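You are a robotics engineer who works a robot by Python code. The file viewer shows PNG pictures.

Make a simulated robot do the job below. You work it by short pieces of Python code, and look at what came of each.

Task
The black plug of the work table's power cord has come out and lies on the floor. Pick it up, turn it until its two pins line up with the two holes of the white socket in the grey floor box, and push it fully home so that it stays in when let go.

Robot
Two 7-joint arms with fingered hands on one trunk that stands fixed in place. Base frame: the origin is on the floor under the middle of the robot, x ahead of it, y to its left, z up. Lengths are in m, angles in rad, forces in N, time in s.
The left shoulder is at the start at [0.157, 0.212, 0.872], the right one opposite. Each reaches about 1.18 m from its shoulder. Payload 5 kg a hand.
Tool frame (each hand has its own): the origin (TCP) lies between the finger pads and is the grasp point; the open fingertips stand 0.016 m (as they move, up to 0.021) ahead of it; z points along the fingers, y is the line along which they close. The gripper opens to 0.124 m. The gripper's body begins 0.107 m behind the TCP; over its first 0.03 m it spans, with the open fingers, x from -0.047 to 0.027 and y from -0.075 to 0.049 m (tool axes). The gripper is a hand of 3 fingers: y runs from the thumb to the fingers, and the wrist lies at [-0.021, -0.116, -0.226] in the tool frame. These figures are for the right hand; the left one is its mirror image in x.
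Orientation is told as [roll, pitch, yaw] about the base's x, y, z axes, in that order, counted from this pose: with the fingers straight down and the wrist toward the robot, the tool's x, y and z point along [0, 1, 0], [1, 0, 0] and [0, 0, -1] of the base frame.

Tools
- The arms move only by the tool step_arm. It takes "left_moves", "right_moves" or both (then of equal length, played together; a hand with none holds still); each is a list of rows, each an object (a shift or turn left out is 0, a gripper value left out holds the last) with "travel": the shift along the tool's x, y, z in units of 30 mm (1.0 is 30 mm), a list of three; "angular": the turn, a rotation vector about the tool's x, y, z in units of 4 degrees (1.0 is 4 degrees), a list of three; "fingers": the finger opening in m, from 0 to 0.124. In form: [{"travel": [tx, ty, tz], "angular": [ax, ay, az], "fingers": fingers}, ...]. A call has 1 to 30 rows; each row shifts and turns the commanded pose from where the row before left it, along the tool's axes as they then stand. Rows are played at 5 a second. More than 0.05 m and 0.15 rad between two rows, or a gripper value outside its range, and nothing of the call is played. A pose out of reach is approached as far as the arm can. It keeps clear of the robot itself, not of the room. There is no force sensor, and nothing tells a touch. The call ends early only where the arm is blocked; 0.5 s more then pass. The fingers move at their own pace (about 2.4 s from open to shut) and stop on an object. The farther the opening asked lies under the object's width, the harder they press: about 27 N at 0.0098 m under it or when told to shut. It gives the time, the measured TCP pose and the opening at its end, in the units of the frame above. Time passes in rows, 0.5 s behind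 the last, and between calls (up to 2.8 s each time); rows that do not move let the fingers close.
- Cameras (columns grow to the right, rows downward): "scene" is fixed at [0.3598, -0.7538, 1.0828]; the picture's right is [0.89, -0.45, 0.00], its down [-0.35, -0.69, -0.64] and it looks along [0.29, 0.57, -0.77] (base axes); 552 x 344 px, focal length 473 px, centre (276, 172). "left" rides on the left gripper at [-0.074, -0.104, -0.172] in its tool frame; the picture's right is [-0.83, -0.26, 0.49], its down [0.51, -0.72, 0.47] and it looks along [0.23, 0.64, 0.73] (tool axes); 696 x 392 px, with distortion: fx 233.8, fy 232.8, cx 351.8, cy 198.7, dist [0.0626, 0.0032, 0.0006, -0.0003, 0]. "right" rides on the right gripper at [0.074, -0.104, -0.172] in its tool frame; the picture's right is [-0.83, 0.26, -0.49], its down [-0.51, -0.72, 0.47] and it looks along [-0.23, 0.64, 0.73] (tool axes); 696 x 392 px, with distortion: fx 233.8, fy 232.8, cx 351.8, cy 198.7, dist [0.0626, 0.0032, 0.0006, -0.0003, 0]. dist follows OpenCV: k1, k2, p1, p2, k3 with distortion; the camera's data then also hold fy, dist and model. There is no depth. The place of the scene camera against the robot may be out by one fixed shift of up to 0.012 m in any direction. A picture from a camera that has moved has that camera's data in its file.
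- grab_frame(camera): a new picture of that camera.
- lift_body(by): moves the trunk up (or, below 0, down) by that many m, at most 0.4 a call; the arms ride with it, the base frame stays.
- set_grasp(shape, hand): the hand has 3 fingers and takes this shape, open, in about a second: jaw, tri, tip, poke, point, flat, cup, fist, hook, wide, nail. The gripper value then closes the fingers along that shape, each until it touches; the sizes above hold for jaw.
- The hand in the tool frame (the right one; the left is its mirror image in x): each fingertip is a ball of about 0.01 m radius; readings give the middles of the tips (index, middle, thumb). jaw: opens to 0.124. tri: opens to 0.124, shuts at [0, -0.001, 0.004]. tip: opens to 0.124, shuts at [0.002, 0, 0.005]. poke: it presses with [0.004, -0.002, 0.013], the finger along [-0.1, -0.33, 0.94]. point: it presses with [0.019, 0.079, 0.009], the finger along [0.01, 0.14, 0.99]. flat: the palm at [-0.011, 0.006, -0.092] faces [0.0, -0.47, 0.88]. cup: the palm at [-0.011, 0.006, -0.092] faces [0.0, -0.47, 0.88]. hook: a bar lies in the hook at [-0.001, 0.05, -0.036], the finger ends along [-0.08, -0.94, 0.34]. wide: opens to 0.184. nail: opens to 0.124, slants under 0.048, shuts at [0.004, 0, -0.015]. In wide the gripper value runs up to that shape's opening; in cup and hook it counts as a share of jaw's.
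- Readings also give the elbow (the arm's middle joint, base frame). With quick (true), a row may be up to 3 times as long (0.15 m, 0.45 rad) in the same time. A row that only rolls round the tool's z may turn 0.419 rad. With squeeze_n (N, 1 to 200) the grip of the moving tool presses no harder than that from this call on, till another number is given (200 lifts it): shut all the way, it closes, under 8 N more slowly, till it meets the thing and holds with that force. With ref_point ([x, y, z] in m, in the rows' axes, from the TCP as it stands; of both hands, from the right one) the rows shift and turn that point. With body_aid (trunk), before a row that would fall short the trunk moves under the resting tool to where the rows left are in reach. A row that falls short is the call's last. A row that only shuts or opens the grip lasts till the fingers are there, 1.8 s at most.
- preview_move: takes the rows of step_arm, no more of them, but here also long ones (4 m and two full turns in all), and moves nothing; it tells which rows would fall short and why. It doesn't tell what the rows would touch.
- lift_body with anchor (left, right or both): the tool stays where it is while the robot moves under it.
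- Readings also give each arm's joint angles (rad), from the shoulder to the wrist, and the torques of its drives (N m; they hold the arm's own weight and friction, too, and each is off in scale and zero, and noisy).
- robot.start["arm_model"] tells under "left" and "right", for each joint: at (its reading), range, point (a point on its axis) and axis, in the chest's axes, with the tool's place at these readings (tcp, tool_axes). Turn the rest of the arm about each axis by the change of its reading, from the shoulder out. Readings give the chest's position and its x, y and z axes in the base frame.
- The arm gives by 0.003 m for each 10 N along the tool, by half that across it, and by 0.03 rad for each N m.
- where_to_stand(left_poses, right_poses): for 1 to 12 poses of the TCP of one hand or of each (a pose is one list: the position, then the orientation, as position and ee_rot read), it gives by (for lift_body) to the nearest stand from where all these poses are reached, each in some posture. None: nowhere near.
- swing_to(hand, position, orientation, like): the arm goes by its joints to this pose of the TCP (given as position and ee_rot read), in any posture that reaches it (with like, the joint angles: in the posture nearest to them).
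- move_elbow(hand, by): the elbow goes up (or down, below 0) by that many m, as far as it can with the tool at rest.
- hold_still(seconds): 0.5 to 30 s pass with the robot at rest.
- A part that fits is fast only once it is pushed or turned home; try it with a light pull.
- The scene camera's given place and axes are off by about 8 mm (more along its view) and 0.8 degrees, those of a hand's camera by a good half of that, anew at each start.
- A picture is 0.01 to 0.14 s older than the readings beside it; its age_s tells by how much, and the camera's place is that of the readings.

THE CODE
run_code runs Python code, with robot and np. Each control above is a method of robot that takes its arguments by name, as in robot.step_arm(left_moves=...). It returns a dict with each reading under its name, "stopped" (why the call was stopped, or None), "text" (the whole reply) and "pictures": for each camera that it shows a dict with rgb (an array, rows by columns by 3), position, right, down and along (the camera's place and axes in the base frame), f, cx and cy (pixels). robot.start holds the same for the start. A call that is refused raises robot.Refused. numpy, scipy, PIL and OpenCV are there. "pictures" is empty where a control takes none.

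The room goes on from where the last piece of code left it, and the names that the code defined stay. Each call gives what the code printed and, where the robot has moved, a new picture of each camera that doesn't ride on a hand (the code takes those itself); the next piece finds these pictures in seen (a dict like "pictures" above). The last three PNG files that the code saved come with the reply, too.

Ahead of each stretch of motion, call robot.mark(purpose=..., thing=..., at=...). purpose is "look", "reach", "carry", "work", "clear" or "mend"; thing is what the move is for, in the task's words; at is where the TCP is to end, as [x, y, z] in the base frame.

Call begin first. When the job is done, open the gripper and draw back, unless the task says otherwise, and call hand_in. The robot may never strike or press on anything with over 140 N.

Request:
begin()

```text
The code runs in /workdir/runs/start0.
t: 0.0
left_position: [0.8094, 0.1991, 0.3272]
left_ee_rot: [0.0, 0.001, 0.002]
left_width: 0.1236
left_shape: jaw
left_fingertips: [[-0.0087, 0.0713, 0.0047], [0.0156, 0.0712, 0.0051], [0.001, -0.0714, 0.0018]]
left_joint angles: [1.007, 0.257, -0.208, 1.817, 0.138, -1.321, 0.267]
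left_joint torques: [23.75, 4.67, 6.36, 16.04, -0.3, 1.22, -0.22]
left_elbow: [0.2801, 0.3237, 0.422]
right_position: [0.6339, -0.4719, 0.2316]
right_ee_rot: [0.0, -0.001, 0.0]
right_width: 0.1236
right_shape: jaw
right_fingertips: [[0.0095, 0.0716, 0.0037], [-0.016, 0.072, 0.0046], [0.0004, -0.0722, 0.0017]]
right_joint angles: [0.508, 0.642, 0.11, 1.833, 0.592, -0.899, 0.089]
right_joint torques: [10.73, 23.81, 11.8, 13.45, -0.19, 1.22, 0.11]
right_elbow: [0.0781, -0.5015, 0.4982]
trunk travel left (down, up): [-0.075, 0.488]
chest position: [0.1433, -0.0007, 0.887]
chest axes: [[0.6891, 0.0001, -0.7247], [-0.0002, 1.0, 0.0], [0.7247, 0.0001, 0.6891]]
at 0 s; pictures: scene
```

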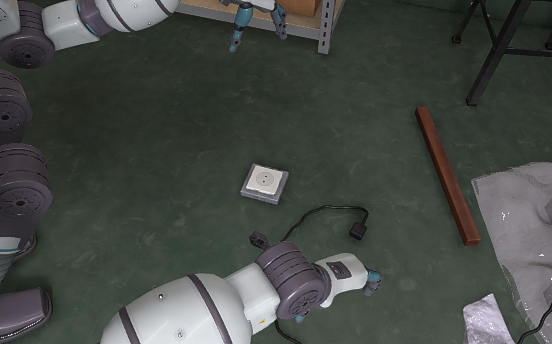

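```python
import numpy as np, cv2
from PIL import Image
print(robot.start.keys())
print(robot.start['arm_model'])
def save(p,name,s=2,box=None):
    im=Image.fromarray(np.asarray(p['rgb']).astype('uint8'))
    if box: im=im.crop(box)
    im=im.resize((int(im.width*s),int(im.height*s)),Image.BICUBIC); im.save(name)
S0=robot.grab_frame(camera='scene'); R0=robot.grab_frame(camera='right'); L0=robot.grab_frame(camera='left')
for r in (S0,R0,L0):
    for k,p in r['pictures'].items():
        print(k,{a:b for a,b in p.items() if a!='rgb'})
save(S0['pictures']['scene'],'s.png',6,(220,140,400,290))
save(R0['pictures']['right'],'r.png',2)
save(L0['pictures']['left'],'l.png',2)
```

```text
dict_keys(['stopped', 'text', 't', 'left_position', 'left_ee_rot', 'left_width', 'left_shape', 'left_fingertips', 'left_joint angles', 'left_joint torques', 'left_elbow', 'right_position', 'right_ee_rot', 'right_width', 'right_shape', 'right_fingertips', 'right_joint angles', 'right_joint torques', 'right_elbow', 'trunk travel left (down, up)', 'chest position', 'chest axes', 'pictures', 'arm_model'])
{'left': {'at': [1.00671, 0.25656, -0.20787, 1.81636, 0.13858, -1.32156, 0.26686], 'range': [[-1.15192, 2.96706], [-0.40143, 2.56563], [-2.56563, 2.56563], [0.03491, 2.51327], [-2.86234, 2.86234], [-2.00713, 2.00713], [-3.00197, 3.00197]], 'point': [[0.02, 0.1279, 0.0], [0.02, 0.2117, 0.0], [0.1373, 0.2481, -0.0742], [0.4314, 0.3259, -0.2187], [0.5146, 0.297, -0.1025], [0.6202, 0.2203, 0.1679], [0.6748, 0.2203, 0.1617]], 'axis': [[0.0, -1.0, 0.0], [0.5347, 0.0, 0.845], [-0.8174, -0.2537, 0.5172], [0.0995, -0.9465, -0.3071], [-0.3517, 0.2552, -0.9006], [-0.03, -0.9647, -0.2617], [-0.9935, -0.0001, 0.1141]], 'slides': [False, False, False, False, False, False, False], 'tcp': [0.8634, 0.199, 0.0965],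 'tool_axes': [[-0.0001, 1.0, -0.0002], [0.689, 0.0002, 0.7247], [0.7247, -0.0001, -0.689]]}, 'right': {'at': [0.50702, 0.64315, 0.10996, 1.83242, 0.59114, -0.89815, 0.08988], 'range': [[-1.15192, 2.96706], [-0.40143, 2.56563], [-2.56563, 2.56563], [0.03491, 2.51327], [-2.86234, 2.86234], [-2.00713, 2.00713], [-3.00197, 3.00197]], 'point': [[0.02, -0.128, 0.0], [0.02, -0.2117, 0.0], [0.0758, -0.2978, -0.1004], [0.236, -0.5018, -0.3152], [0.3573, -0.5135, -0.2352], [0.5698, -0.4924, -0.0241], [0.6245, -0.4924, -0.0304]], 'axis': [[0.0, -1.0, 0.0], [-0.8742, 0.0, -0.4856], [0.3886, -0.5997, -0.6995], [-0.3854, -0.7954, 0.4678], [0.7079, 0.0703, 0.7028], [0.0099, -0.9959, 0.0897], [0.9935, -0.0004, -0.114]], 'slides': [False, False, False, False, False, False, False], 'tcp': [0.8131, -0.4711, -0.0956], 'tool_axes': [[0.0003, 1.0, -0.0005], [0.689, 0.0001, 0.7248], [0.7248, -0.0006, -0.689]]}}
scene {'position': array([ 0.3598, -0.7538,  1.0828]), 'right': array([ 0.8931, -0.4499,  0.    ]), 'down': array([-0.3455, -0.6858, -0.6406]), 'along': array([ 0.2882,  0.5721, -0.7679]), 'f': 472.6, 'cx': 276.0, 'cy': 172.0, 'age_s': 0.042}
right {'position': array([ 0.5307, -0.397 ,  0.4028]), 'right': array([ 0.2622, -0.8298,  0.4927]), 'down': array([-0.7208, -0.5078, -0.4718]), 'along': array([ 0.6416, -0.2314, -0.7312]), 'f': 233.8, 'cx': 351.8, 'cy': 198.7, 'fy': 232.8, 'dist': array([ 0.0626,  0.0032,  0.0006, -0.0003,  0.    ]), 'model': 'radial', 'age_s': 0.051}
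left {'position': array([0.7045, 0.1258, 0.4993]), 'right': array([-0.2604, -0.8299, -0.4933]), 'down': array([-0.7225,  0.5064, -0.4707]), 'along': array([ 0.6405,  0.2338, -0.7314]), 'f': 233.8, 'cx': 351.8, 'cy': 198.7, 'fy': 232.8, 'dist': array([ 0.0626,  0.0032,  0.0006, -0.0003,  0.    ]), 'model': 'radial', 'age_s': 0.046}
at 0 s; pictures: s.png, r.png, l.png
```

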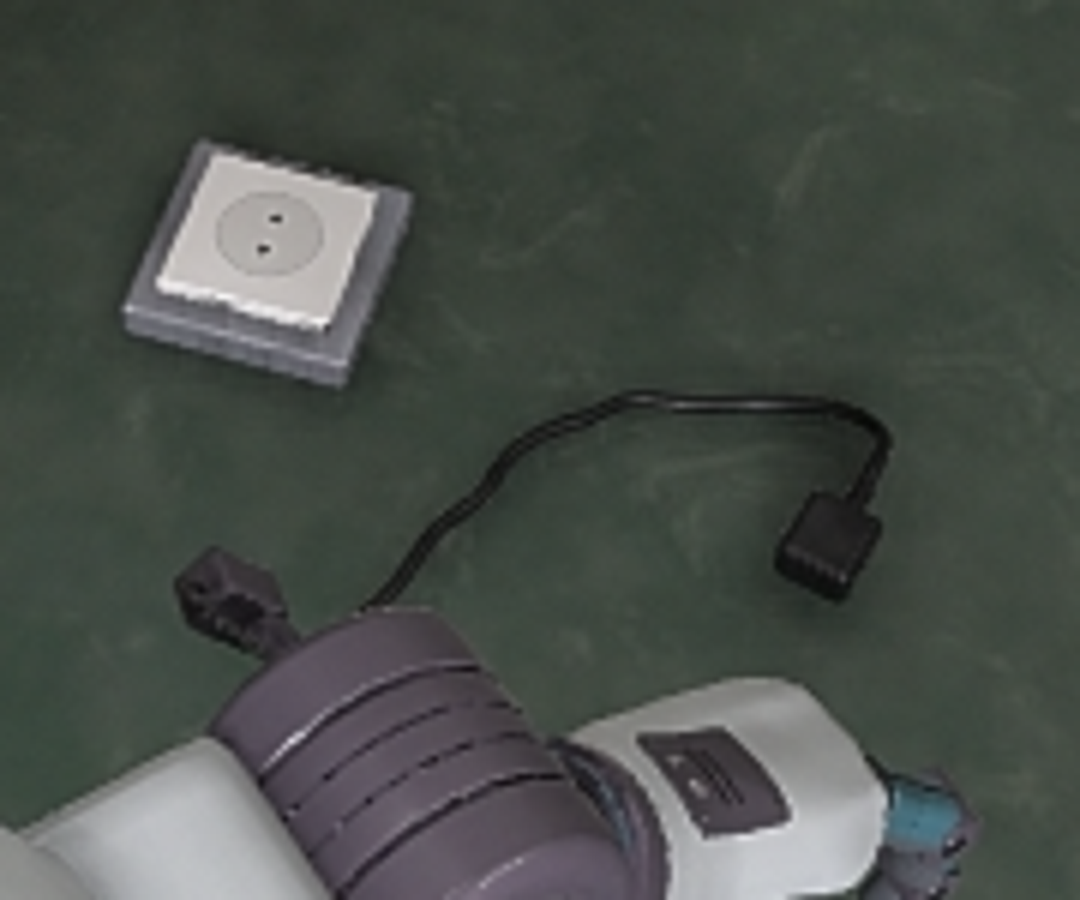

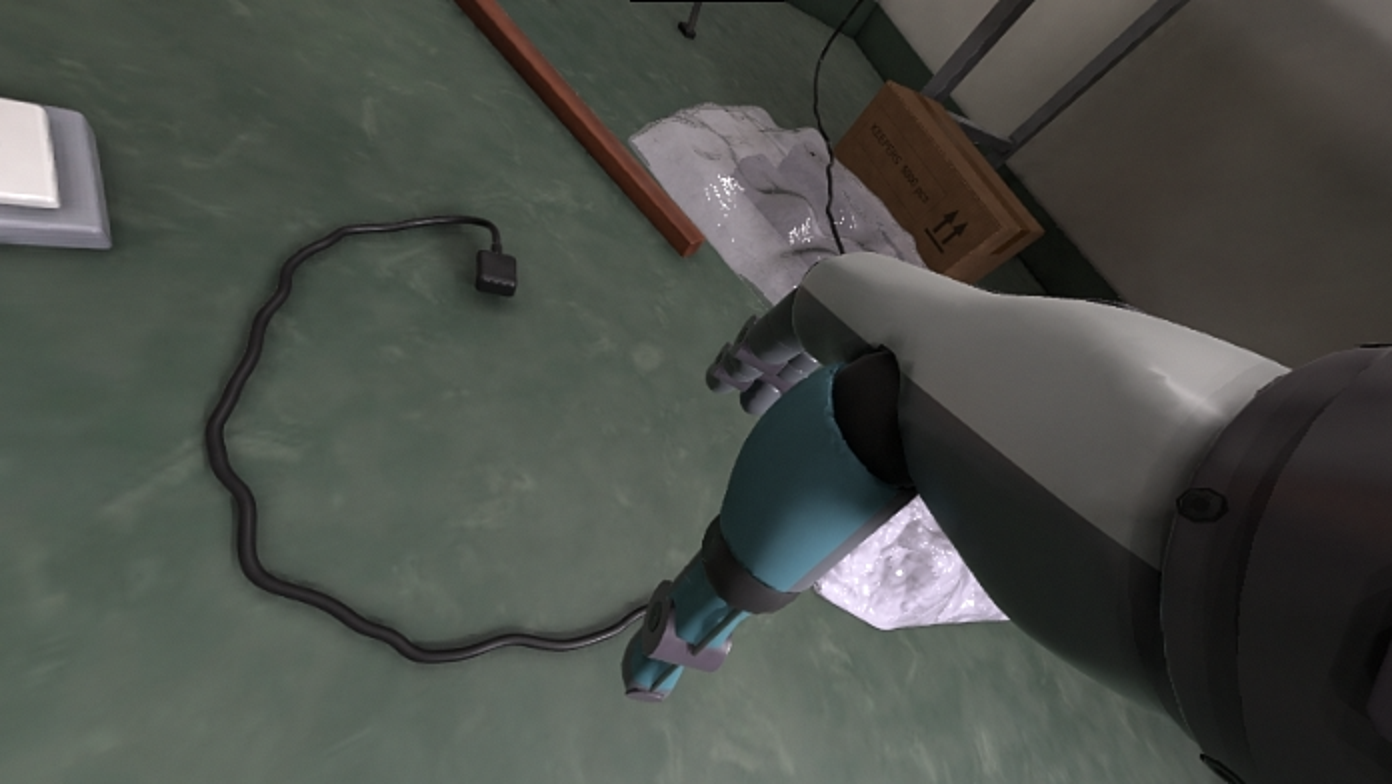

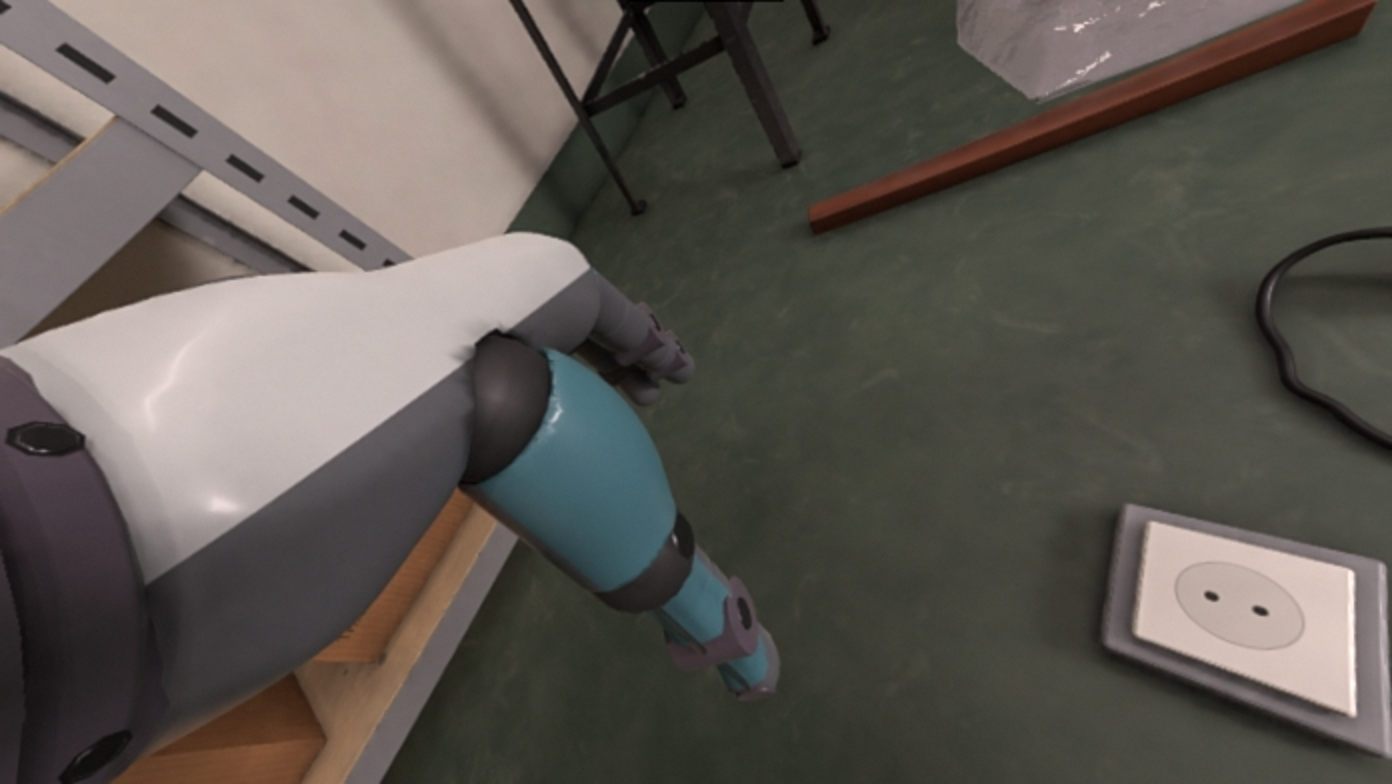

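```python
s0=S0['pictures']['scene']; r0=R0['pictures']['right']; l0=L0['pictures']['left']
def zoom(p,name,box,s,gamma=1.0):
    a=np.asarray(p['rgb']).astype(float)/255
    a=(a**gamma*255).astype('uint8')
    im=Image.fromarray(a).crop(box)
    im=im.resize((int(im.width*s),int(im.height*s)),Image.BICUBIC); im.save(name)
zoom(r0,'a.png',(218,100,278,160),16,0.55)
zoom(s0,'b.png',(335,200,385,250),18,0.55)
zoom(l0,'c.png',(540,240,696,392),6)
```

```text
at 0 s; pictures: a.png, b.png, c.png
```

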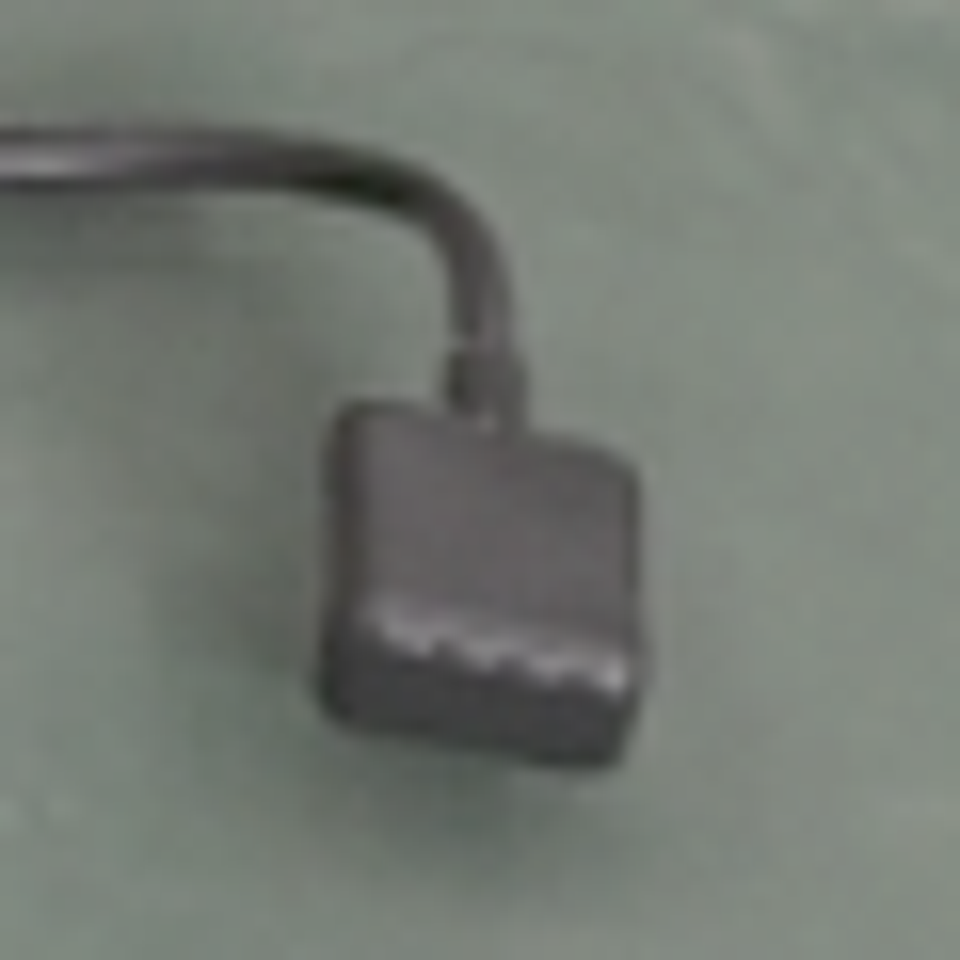

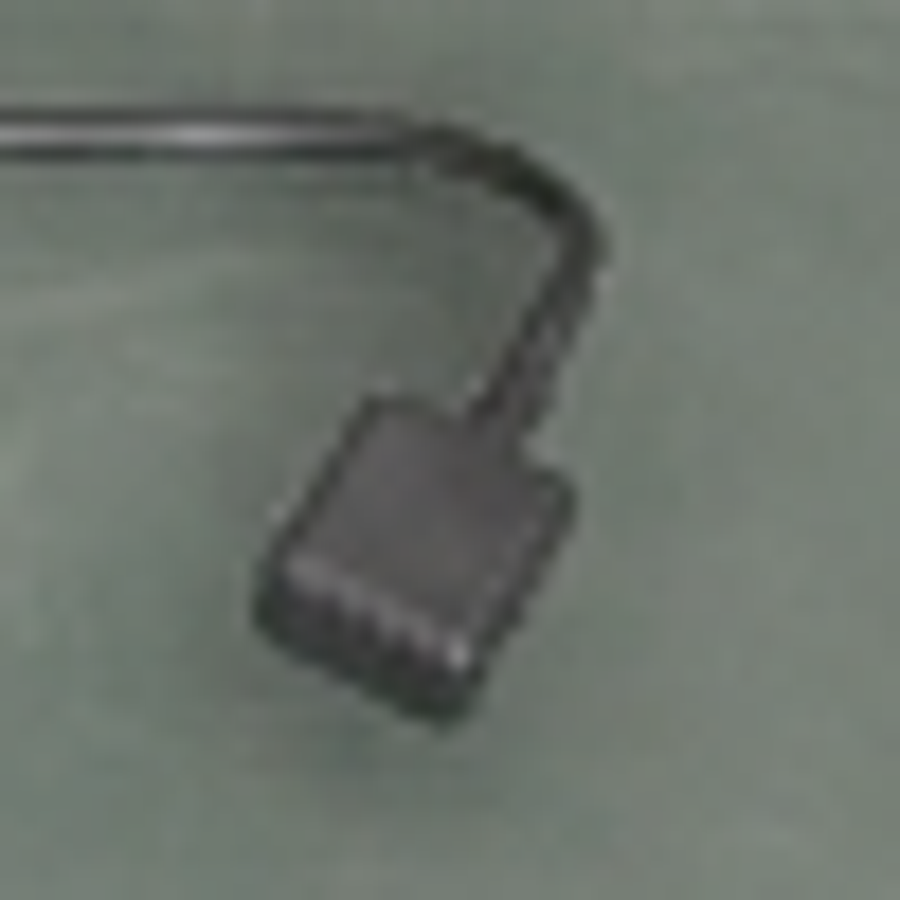

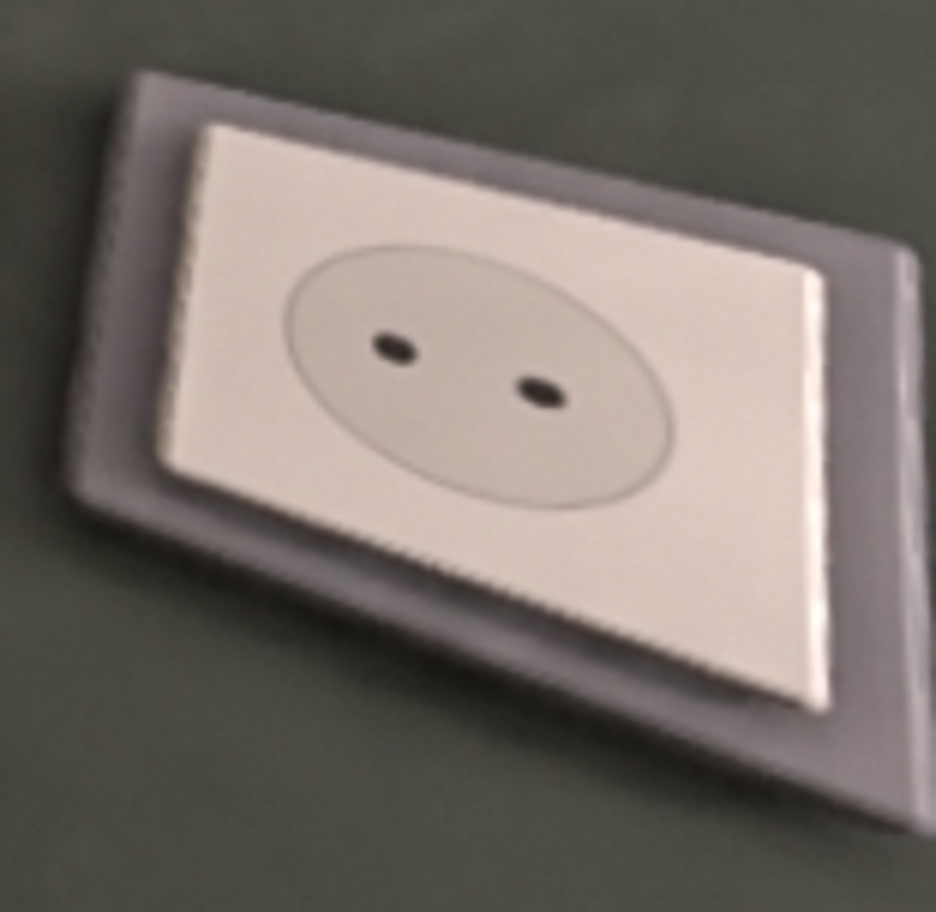

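```python
from scipy.spatial.transform import Rotation as Rot
from scipy.optimize import least_squares
np.set_printoptions(precision=4,suppress=True,linewidth=150)
def K(p): return np.array([[p['f'],0,p['cx']],[0,p.get('fy',p['f']),p['cy']],[0,0,1.]])
def D(p): return np.array(p.get('dist',np.zeros(5)),float)
def CR(p):
    M=np.array([p['right'],p['down'],p['along']]).T
    u,s,vt=np.linalg.svd(M); return u@vt
def ray(p,uv):
    x=cv2.undistortPoints(np.array([[uv]],float),K(p),D(p))[0,0]
    d=CR(p)@np.array([x[0],x[1],1.]); return np.array(p['position']),d/np.linalg.norm(d)
def proj(p,X):
    X=np.atleast_2d(X).astype(float); Y=(X-p['position'])@CR(p)
    return cv2.projectPoints(Y,np.zeros(3),np.zeros(3),K(p),D(p))[0][:,0]
def onz(p,uv,z):
    o,d=ray(p,uv); return o+d*(z-o[2])/d[2]
def tri(*obs):
    A=np.zeros((3,3));b=np.zeros(3);rs=[ray(p,uv) for p,uv in obs]
    for o,d in rs:
        M=np.eye(3)-np.outer(d,d);A+=M;b+=M@o
    X=np.linalg.solve(A,b)
    return X,np.array([np.linalg.norm(np.cross(X-o,d)) for o,d in rs])
def Z(box,s,uv): return (box[0]+uv[0]/s-0.5,box[1]+uv[1]/s-0.5)
za=lambda uv:Z((218,100),16,uv); zb=lambda uv:Z((335,200),18,uv); zc=lambda uv:Z((540,240),6,uv); zs=lambda uv:Z((220,140),6,uv)
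for n,a,b in [('farL',(345,400),(375,395)),('farR',(640,460),(580,490)),('nearL',(360,610),(280,560)),('nearR',(630,675),(465,660)),('botL',(325,715),(258,625)),('botR',(615,770),(450,725)),('neck',(487,350),(535,345))]:
    print(n,tri((r0,za(a)),(s0,zb(b))))
print('holes')
print(tri((l0,zc((395,349))),(s0,zs((275,218)))),tri((l0,zc((541,393))),(s0,zs((263,249)))))
for a,b in [((205,125),(378,190)),((825,270),(328,326)),((825,712),(157,285)),((162,462),(215,152))]:
    print(tri((l0,zc(a)),(s0,zs(b))))
print('box')
for a,b in [((135,72),(412,192)),((915,248),(347,365)),((72,492),(203,141))]:
    print(tri((l0,zc(a)),(s0,zs(b))))
print(tri((r0,(58/2,205/2)),(s0,zs((157,285)))),tri((r0,(45/2,105/2)),(s0,zs((328,326))),(l0,zc((825,270)))))
print(tri((r0,(58/2,205/2)),(l0,zc((825,712)))),tri((r0,(45/2,105/2)),(l0,zc((825,270)))))
zoom(r0,'a.png',(0,30,80,140),8)
zoom(s0,'b.png',(235,155,295,215),16)
zoom(s0,'c.png',(0,0,552,344),2.5,0.7)
```

```text
farL (array([ 0.8391, -0.2549,  0.0741]), array([0.0132, 0.0132]))
farR (array([ 0.8556, -0.2803,  0.0739]), array([0.0127, 0.0127]))
nearL (array([ 0.8078, -0.2751,  0.0829]), array([0.0122, 0.0122]))
nearR (array([ 0.8232, -0.2974,  0.0787]), array([0.0117, 0.0117]))
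botL (array([ 0.8054, -0.2754,  0.0687]), array([0.0121, 0.0121]))
botR (array([ 0.8203, -0.3   ,  0.0678]), array([0.0117, 0.0117]))
neck (array([ 0.8677, -0.2552,  0.0645]), array([0.0152, 0.0152]))
holes
(array([0.7218, 0.0052, 0.0629]), array([0.012, 0.012])) (array([ 0.7094, -0.0078,  0.0609]), array([0.0121, 0.0121]))
(array([ 0.7703, -0.001 ,  0.0645]), array([0.0103, 0.0103]))
(array([ 0.7165, -0.058 ,  0.057 ]), array([0.0109, 0.0109]))
(array([ 0.6596, -0.0019,  0.0541]), array([0.0134, 0.0134]))
(array([0.7148, 0.0532, 0.0634]), array([0.0131, 0.0131]))
box
(array([ 0.7875, -0.0018,  0.0549]), array([0.0097, 0.0097]))
(array([ 0.7171, -0.0747,  0.0469]), array([0.0104, 0.0104]))
(array([0.7154, 0.0696, 0.0538]), array([0.0128, 0.0128]))
(array([ 0.6142, -0.1798,  0.22  ]), array([0.0528, 0.0528])) (array([ 0.7259, -0.0619,  0.0677]), array([0.0236, 0.0229, 0.0046]))
(array([ 0.7004, -0.0402, -0.0026]), array([0.0364, 0.0364])) (array([ 0.7376, -0.0614,  0.0707]), array([0.0124, 0.0124]))
at 0 s; pictures: a.png, b.png, c.png
```

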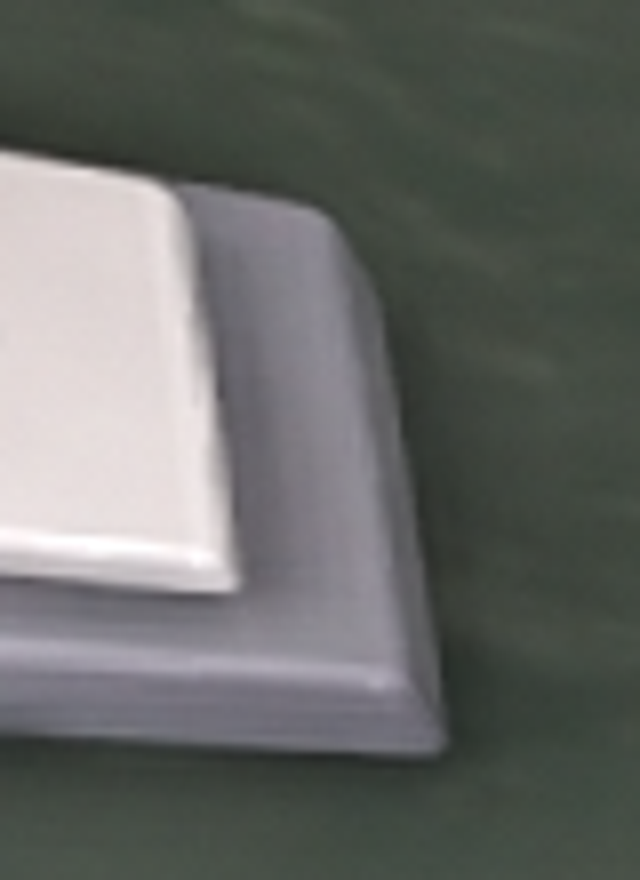

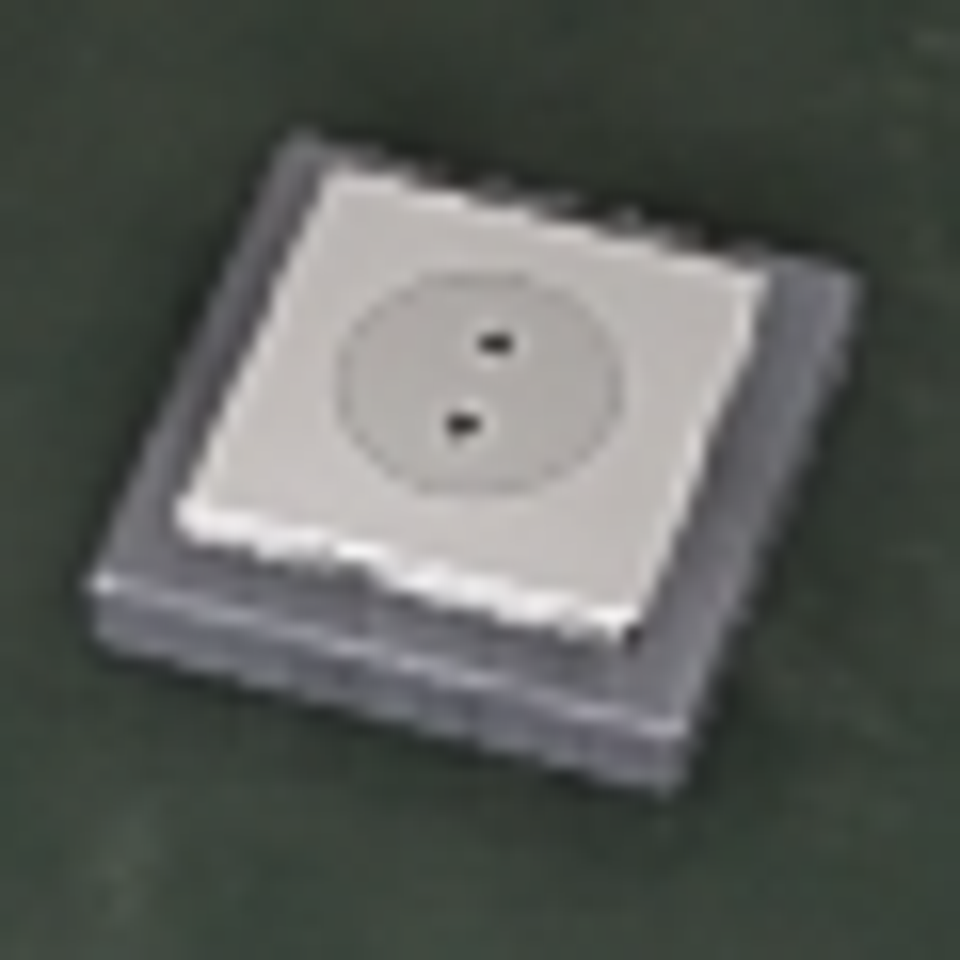

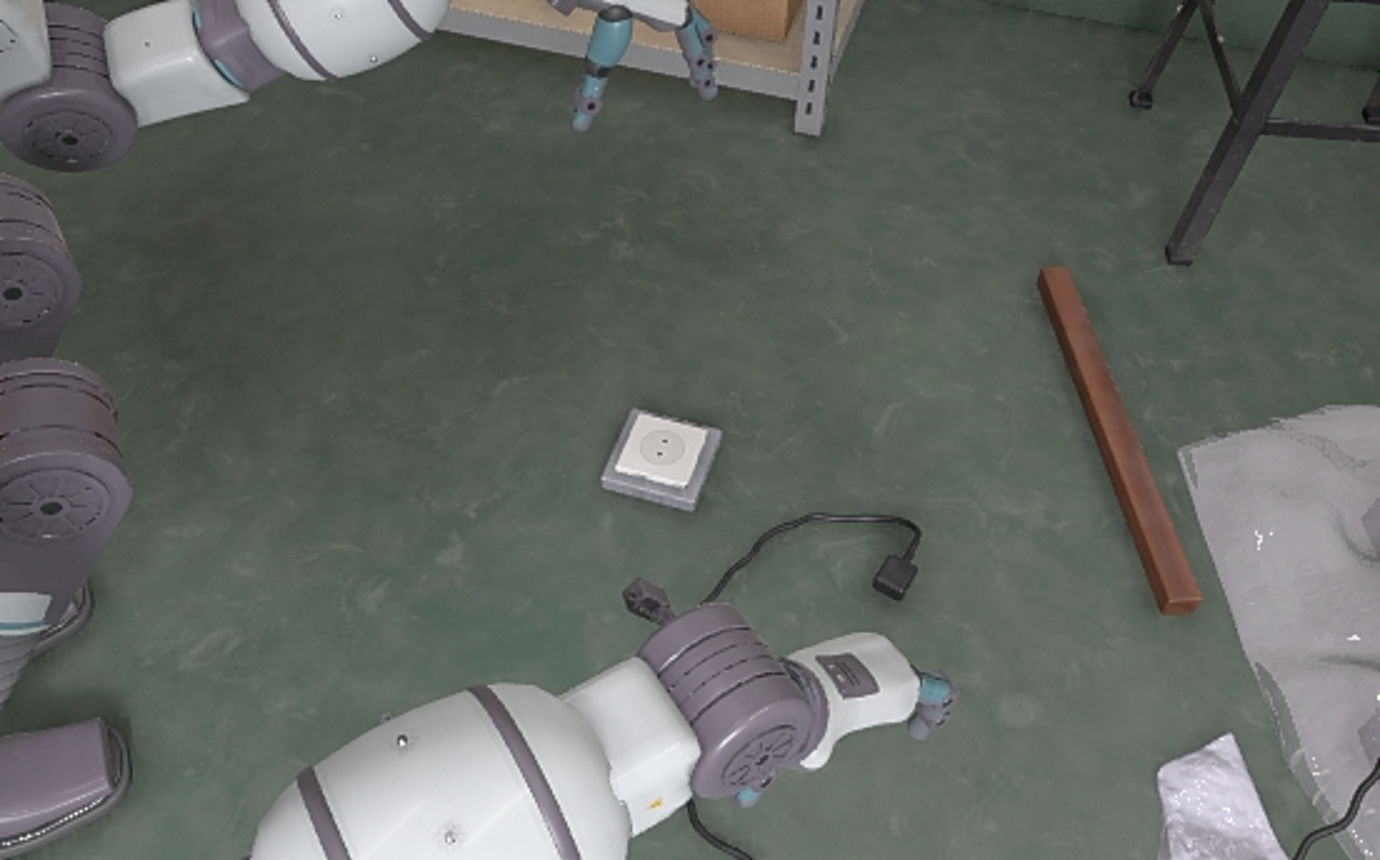

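```python
def ortho(p,x0,x1,y0,y1,res,z=0):
    xs=np.arange(x1,x0,-res); ys=np.arange(y1,y0,-res)
    X,Y=np.meshgrid(xs,ys,indexing='ij')
    P=np.stack([X.ravel(),Y.ravel(),np.full(X.size,z)],1)
    uv=fproj(p,P).reshape(X.shape+(2,)).astype('float32')
    return cv2.remap(np.asarray(p['rgb']).astype('uint8'),uv[...,0],uv[...,1],cv2.INTER_CUBIC)
def fproj(p,P):
    Y=(np.atleast_2d(P)-p['position'])@CR(p)
    zz=np.where(Y[:,2]>1e-3,Y[:,2],1e-3)
    x=Y[:,0]/zz;y=Y[:,1]/zz;k1,k2,p1,p2,k3=D(p);r2=x*x+y*y
    f=1+k1*r2+k2*r2**2+k3*r2**3
    xd=x*f+2*p1*x*y+p2*(r2+2*x*x); yd=y*f+p1*(r2+2*y*y)+2*p2*x*y
    return np.stack([p['f']*xd+p['cx'],p.get('fy',p['f'])*yd+p['cy']],1)
ims=[ortho(p,0.4,1.5,-0.7,0.4,0.002) for p in (s0,r0,l0)]
im=np.hstack(ims).astype(float)/255
Image.fromarray((np.clip(im*2,0,1)*255).astype('uint8')).save('a.png')
# fingertips
def toolR(rot):
    R0_=np.array([[0,1,0],[1,0,0],[0,0,-1.]]).T
    return Rot.from_euler('xyz',rot).as_matrix()@R0_
def tips(r,h):
    return np.array(r[h+'_position'])+np.array(r[h+'_fingertips'])@toolR(r[h+'_ee_rot']).T
from PIL import ImageDraw
def overlay(p,name,box,s,pts=(),lines=(),gamma=0.7,rad=4):
    a=(np.asarray(p['rgb']).astype(float)/255)**gamma*255
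    im=Image.fromarray(a.astype('uint8')).crop(box); im=im.resize((int(im.width*s),int(im.height*s)),Image.BICUBIC)
    d=ImageDraw.Draw(im)
    T=lambda X:(fproj(p,np.array(X,float))+0.5-np.array(box[:2]))*s
    for X in pts:
        u,v=T(X)[0]; d.ellipse([u-rad,v-rad,u+rad,v+rad],outline=(255,0,0))
    for L in lines:
        d.line([tuple(q) for q in T(L)],fill=(255,255,0),width=1)
    if name: im.save(name)
    return im
overlay(s0,'b.png',(210,0,310,70),10,tips(S0,'left'))
overlay(s0,'c.png',(280,255,400,335),9,tips(S0,'right'))
```

```text
Traceback (most recent call last):
  File "code4", line 36, in <module>
    overlay(s0,'b.png',(210,0,310,70),10,tips(S0,'left'))
                                         ~~~~^^^^^^^^^^^
  File "code4", line 23, in tips
    return np.array(r[h+'_position'])+np.array(r[h+'_fingertips'])@toolR(r[h+'_ee_rot']).T
                    ~^^^^^^^^^^^^^^^
KeyError: 'left_position'
at 0 s; pictures: a.png
```

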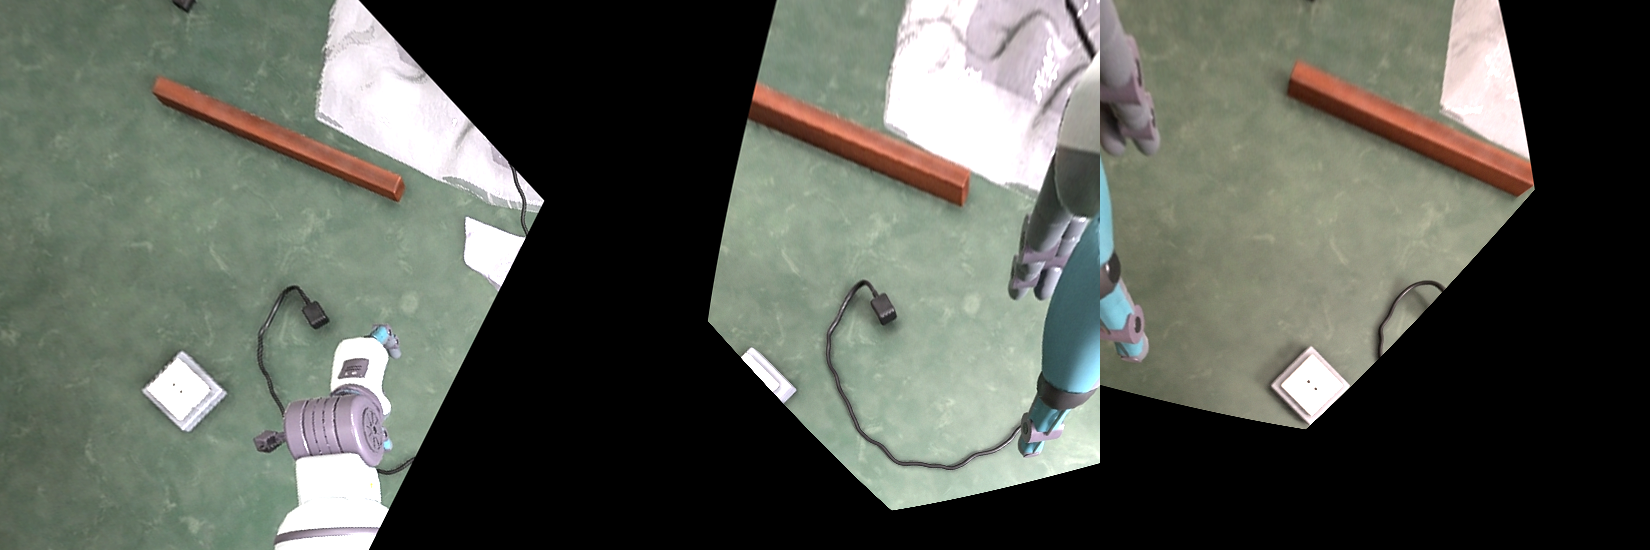

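```python
ST=robot.start
overlay(s0,'b.png',(210,0,310,70),10,tips(ST,'left'))
overlay(s0,'c.png',(280,255,400,335),9,tips(ST,'right'))
def floormask(im):
    a=cv2.GaussianBlur(im,(0,0),1.2).astype(float)+1e-3
    g=a[...,1]; r=a[...,0]; b=a[...,2]
    m=(g>r*0.97)&(g>b*1.04)&(g>38)&(g<150)&(g<r*1.5)
    return m
def hp(im):
    g=im.astype('float32').mean(2)
    return (cv2.GaussianBlur(g,(0,0),1.0)/(cv2.GaussianBlur(g,(0,0),7)+1)).astype('float32')
def match(pa,pb,box=(0.4,1.5,-0.7,0.4),res=0.002,w=18,sr=25,step=20,thr=0.6):
    x0,x1,y0,y1=box
    A=ortho(pa,*box,res);B=ortho(pb,*box,res)
    ma=cv2.erode(floormask(A).astype('uint8'),np.ones((13,13)));mb=cv2.erode(floormask(B).astype('uint8'),np.ones((13,13)))
    a=hp(A);b=hp(B);out=[]
    for i in range(w+sr,a.shape[0]-w-sr-1,step):
        for j in range(w+sr,a.shape[1]-w-sr-1,step):
            if not ma[i-w:i+w+1,j-w:j+w+1].all(): continue
            c=cv2.matchTemplate(b[i-w-sr:i+w+sr+1,j-w-sr:j+w+sr+1],a[i-w:i+w+1,j-w:j+w+1],cv2.TM_CCOEFF_NORMED)
            k,l=np.unravel_index(c.argmax(),c.shape)
            if c[k,l]<thr or k in(0,2*sr) or l in (0,2*sr): continue
            ii,jj=i+k-sr,j+l-sr
            if not mb[ii-w:ii+w+1,jj-w:jj+w+1].all(): continue
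            dk=0.5*(c[k-1,l]-c[k+1,l])/(c[k-1,l]-2*c[k,l]+c[k+1,l]);dl=0.5*(c[k,l-1]-c[k,l+1])/(c[k,l-1]-2*c[k,l]+c[k,l+1])
            Pa=np.array([x1-i*res,y1-j*res,0]);Pb=np.array([x1-(ii+dk)*res,y1-(jj+dl)*res,0])
            out.append((fproj(pa,Pa)[0],fproj(pb,Pb)[0],c[k,l],Pa,Pb))
    return out
Msr=match(s0,r0);Msl=match(s0,l0);Mrl=match(r0,l0)
for M in (Msr,Msl,Mrl):
    print(len(M))
    for m in M[::3]: print(m[3][:2],(m[4]-m[3])[:2],round(float(m[2]),2))
```

```text
63
[ 1.414 -0.046] [-0.0286 -0.0469] 0.8
[ 1.414 -0.166] [-0.0269 -0.0401] 0.81
[ 1.174 -0.006] [-0.0158 -0.0479] 0.88
[ 1.134 -0.086] [-0.0132 -0.0426] 0.9
[ 1.094 -0.046] [-0.0118 -0.0441] 0.93
[ 1.094 -0.166] [-0.0101 -0.0377] 0.9
[ 1.054 -0.006] [-0.0092 -0.0458] 0.9
[ 1.054 -0.126] [-0.0091 -0.0384] 0.92
[ 1.054 -0.246] [-0.0084 -0.0334] 0.96
[ 1.014 -0.006] [-0.0085 -0.0451] 0.93
[ 1.014 -0.126] [-0.0068 -0.0379] 0.91
[ 1.014 -0.246] [-0.0067 -0.0339] 0.93
[ 1.014 -0.366] [-0.0062 -0.0262] 0.92
[0.974 0.034] [-0.0062 -0.0474] 0.85
[ 0.974 -0.086] [-0.0041 -0.0405] 0.92
[ 0.974 -0.366] [-0.0048 -0.0262] 0.9
[0.934 0.034] [-0.0034 -0.0469] 0.85
[ 0.934 -0.086] [-0.0032 -0.0401] 0.92
[ 0.934 -0.406] [-0.003  -0.0245] 0.95
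[ 0.894 -0.006] [-0.0019 -0.044 ] 0.92
[ 0.854 -0.046] [ 0.0002 -0.0424] 0.92
112
[1.414 0.114] [ 0.0194 -0.0487] 0.87
[ 1.414 -0.086] [ 0.0186 -0.0461] 0.85
[ 1.374 -0.126] [ 0.0174 -0.0456] 0.95
[1.254 0.194] [ 0.0175 -0.0489] 0.91
[1.214 0.154] [ 0.0167 -0.0473] 0.92
[1.174 0.234] [ 0.0169 -0.0485] 0.84
[1.174 0.114] [ 0.0154 -0.0464] 0.86
[ 1.174 -0.006] [ 0.0144 -0.0442] 0.89
[1.134 0.194] [ 0.0163 -0.0477] 0.92
[1.134 0.074] [ 0.0152 -0.0455] 0.88
[ 1.134 -0.046] [ 0.0139 -0.0428] 0.9
[1.094 0.234] [ 0.0161 -0.0482] 0.89
[1.094 0.114] [ 0.0153 -0.0458] 0.89
[ 1.094 -0.006] [ 0.0146 -0.0424] 0.91
[ 1.094 -0.126] [ 0.013  -0.0402] 0.9
[1.054 0.234] [ 0.0155 -0.0478] 0.84
[1.054 0.114] [ 0.0159 -0.0451] 0.86
[ 1.054 -0.006] [ 0.014 -0.042] 0.9
[ 1.054 -0.126] [ 0.0128 -0.0396] 0.92
[ 1.054 -0.246] [ 0.012  -0.0379] 0.97
[1.014 0.194] [ 0.0155 -0.0467] 0.85
[1.014 0.074] [ 0.0146 -0.0438] 0.9
[ 1.014 -0.046] [ 0.0134 -0.0406] 0.91
[ 1.014 -0.166] [ 0.0121 -0.0382] 0.94
[0.974 0.234] [ 0.0162 -0.0478] 0.89
[0.974 0.114] [ 0.015  -0.0441] 0.86
[ 0.974 -0.046] [ 0.0134 -0.0401] 0.89
[0.934 0.314] [ 0.017 -0.049] 0.87
[0.934 0.194] [ 0.0153 -0.0457] 0.83
[ 0.934 -0.046] [ 0.0135 -0.0397] 0.66
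[0.894 0.234] [ 0.0162 -0.0457] 0.83
[0.894 0.114] [ 0.015  -0.0433] 0.64
[0.854 0.194] [ 0.0166 -0.0454] 0.79
[0.854 0.074] [ 0.0155 -0.0416] 0.73
[0.814 0.274] [ 0.0173 -0.0469] 0.88
[0.814 0.154] [ 0.0157 -0.0429] 0.73
[0.774 0.194] [ 0.0169 -0.0442] 0.85
[0.734 0.194] [ 0.0177 -0.0445] 0.85
39
[ 1.414 -0.126] [ 0.049  -0.0019] 0.78
[ 1.374 -0.126] [ 0.0453 -0.0014] 0.83
[ 1.334 -0.206] [ 0.0416 -0.0043] 0.87
[ 1.134 -0.126] [0.0276 0.0007] 0.9
[ 1.094 -0.126] [0.0261 0.0008] 0.89
[ 1.054 -0.006] [0.0239 0.0074] 0.62
[ 1.054 -0.126] [0.0235 0.0009] 0.87
[ 1.054 -0.246] [ 0.0211 -0.0042] 0.96
[ 1.014 -0.006] [0.022  0.0056] 0.7
[ 1.014 -0.126] [0.0216 0.0012] 0.85
[ 1.014 -0.246] [ 0.0185 -0.0028] 0.94
[ 0.974 -0.046] [0.018  0.0026] 0.88
[ 0.934 -0.086] [0.0177 0.002 ] 0.7
at 0 s; pictures: b.png, c.png
```

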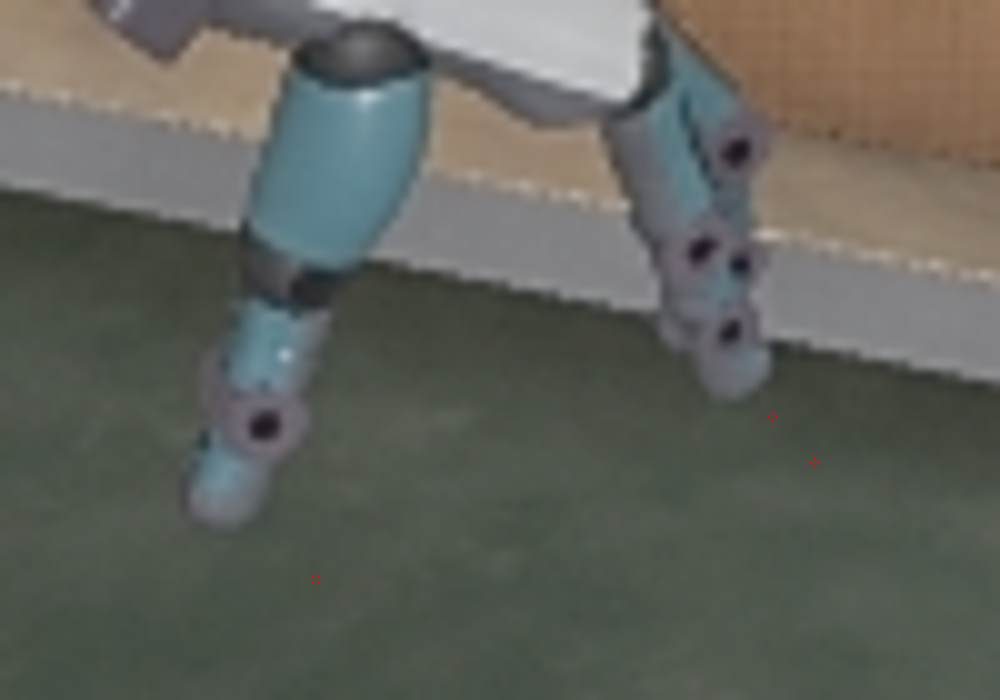

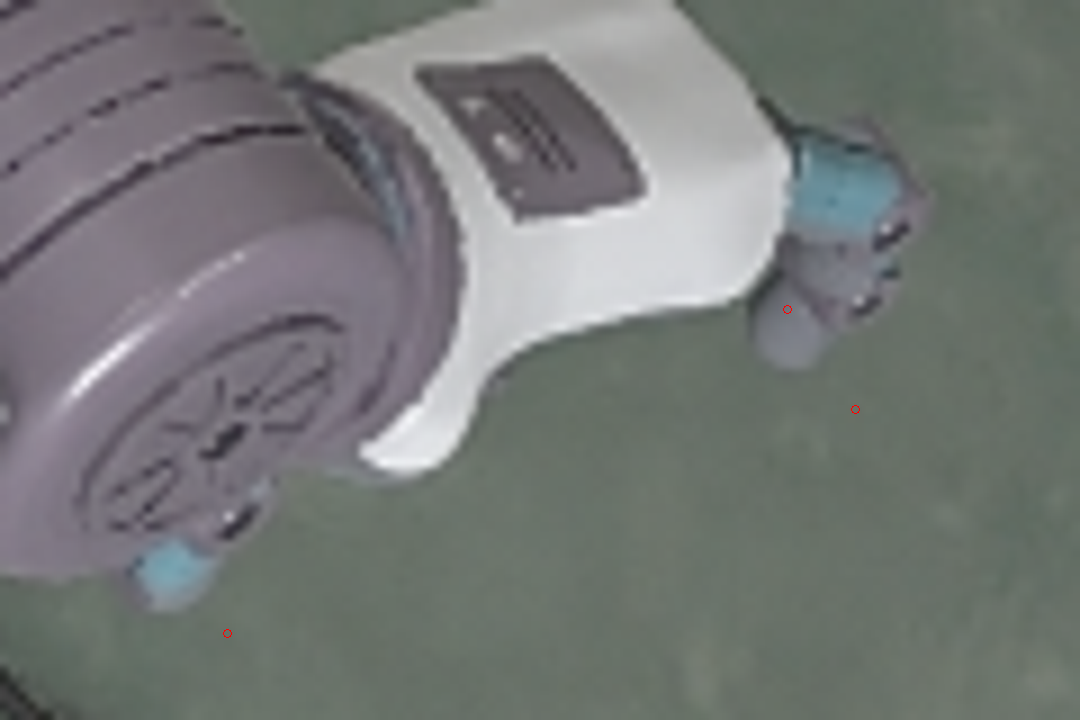

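```python
for p,n in ((s0,'scene'),(r0,'right'),(l0,'left')): p['cam']=n
CI={'scene':0,'right':1,'left':2}
def corr(p,x=None):
    x=XC if x is None else x
    c=x[6*CI[p['cam']]:6*CI[p['cam']]+6]
    R=CR(p); Rn=R@Rot.from_rotvec(c[3:]).as_matrix()
    q=dict(p); q['position']=np.array(p['position'])+R@c[:3]; q['right'],q['down'],q['along']=Rn.T
    return q
def rays(p,uv):
    x=cv2.undistortPoints(np.array(uv,float).reshape(-1,1,2),K(p),D(p))[:,0]
    return np.c_[x,np.ones(len(x))]@CR(p).T
def onzs(p,uv,z=0):
    d=rays(p,uv);o=np.array(p['position']);return o+d*((z-o[2])/d[:,2])[:,None]
FM=[(s0,r0,Msr),(s0,l0,Msl),(r0,l0,Mrl)]
KN=[(s0,Z((210,0),10,(225,490)),tips(ST,'left')[2],1.0),(s0,Z((210,0),10,(732,368)),tips(ST,'left')[0],1.0),
    (s0,Z((280,255),9,(168,575)),tips(ST,'right')[2],1.0),(s0,Z((280,255),9,(790,335)),tips(ST,'right')[1],1.0)]
zs2=lambda uv:Z((235,155),16,uv); zr2=lambda uv:Z((0,30),8,uv)
FP={'h1':[(l0,zc((395,349))),(s0,zs2((495,343)))],'h2':[(l0,zc((541,393))),(s0,zs2((461,424)))]}
def resid(x):
    r=[]
    for pa,pb,M in FM:
        if not M: continue
        a=corr(pa,x);b=corr(pb,x)
        Pa=onzs(a,[m[0] for m in M]);Pb=onzs(b,[m[1] for m in M])
        dist=np.maximum(np.linalg.norm(Pa-a['position'],axis=1)/a['f'],np.linalg.norm(Pb-b['position'],axis=1)/b['f'])
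        r.append(((Pa-Pb)[:,:2]/(0.3*dist[:,None])).ravel())
    for p,uv,X,sg in KN: r.append((fproj(corr(p,x),X)[0]-uv)/sg)
    for k,obs in FP.items():
        ob=[(corr(p,x),uv) for p,uv in obs];X,_=tri(*ob)
        for p,uv in ob: r.append((fproj(p,X)[0]-uv)/0.25)
    sig=np.array([.01,.01,.012,.012,.012,.012]+[.003,.003,.004,.006,.006,.006]*2)
    r.append(x/sig)
    return np.concatenate(r)
def solve(x0=None):
    global XC,COV
    s=least_squares(resid,np.zeros(18) if x0 is None else x0,loss='soft_l1',x_scale=0.005)
    XC=s.x; COV=np.linalg.inv(s.jac.T@s.jac)
    print(XC.reshape(3,6));print('sd',np.sqrt(np.diag(COV)).reshape(3,6)); print('rms',np.sqrt(np.mean(s.fun**2)),np.median(abs(s.fun)))
    return s
s=solve()
print(s.fun[-18-16:-18])
for k,obs in FP.items(): print(k,tri(*[(corr(p),uv) for p,uv in obs]))
for n,a,b in [('farL',(345,400),(375,395)),('farR',(640,460),(580,490)),('nearL',(360,610),(280,560)),('nearR',(630,675),(465,660)),('botL',(325,715),(258,625)),('botR',(615,770),(450,725)),('neck',(487,350),(535,345))]:
    print(n,tri((corr(r0),za(a)),(corr(s0),zb(b))))
for a,b in [((205,125),(378,190)),((825,270),(328,326)),((825,712),(157,285)),((162,462),(215,152))]:
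    print(tri((corr(l0),zc(a)),(corr(s0),zs(b))))
overlay(corr(r0),'a.png',(280,150,440,370),5,tips(ST,'right'))
overlay(corr(l0),'b.png',(270,140,430,370),5,tips(ST,'left'))
```

```text
[[-0.0067  0.0052  0.0127 -0.0119  0.0237  0.    ]
 [ 0.0018  0.0007 -0.0073  0.0064  0.005   0.0066]
 [-0.0011  0.0036  0.0022 -0.0078  0.0042 -0.0032]]
sd [[0.0028 0.0018 0.0037 0.0012 0.0024 0.0024]
 [0.0016 0.0012 0.0017 0.0017 0.002  0.0022]
 [0.0019 0.0014 0.0014 0.0018 0.0023 0.0023]]
rms 0.5804932261779101 0.32599302705073085
[-0.089  -0.4963 -0.244   0.1722 -0.6043 -0.4841  0.183   0.7182 -0.1381 -0.2323 -0.0935  0.0212 -0.1167 -0.1647 -0.0604  0.0126]
h1 (array([ 0.7315, -0.005 ,  0.0304]), array([0.0001, 0.0001]))
h2 (array([ 0.7181, -0.0184,  0.0303]), array([0., 0.]))
farL (array([ 0.868 , -0.2525,  0.0408]), array([0.0001, 0.0001]))
farR (array([ 0.8846, -0.2801,  0.0418]), array([0.0001, 0.0001]))
nearL (array([ 0.8396, -0.2705,  0.0422]), array([0.0001, 0.0001]))
nearR (array([ 0.855 , -0.2953,  0.0397]), array([0.0001, 0.0001]))
botL (array([ 0.8405, -0.2688,  0.0214]), array([0.0001, 0.0001]))
botR (array([ 0.8543, -0.2968,  0.0241]), array([0.0005, 0.0005]))
neck (array([ 0.897 , -0.254 ,  0.0326]), array([0.0018, 0.0018]))
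(array([ 0.7824, -0.0111,  0.0301]), array([0.0004, 0.0004]))
(array([ 0.7249, -0.0705,  0.0287]), array([0.0003, 0.0003]))
(array([ 0.6664, -0.0124,  0.0262]), array([0.0001, 0.0001]))
(array([0.7247, 0.0457, 0.0287]), array([0.0001, 0.0001]))
at 0 s; pictures: a.png, b.png
```

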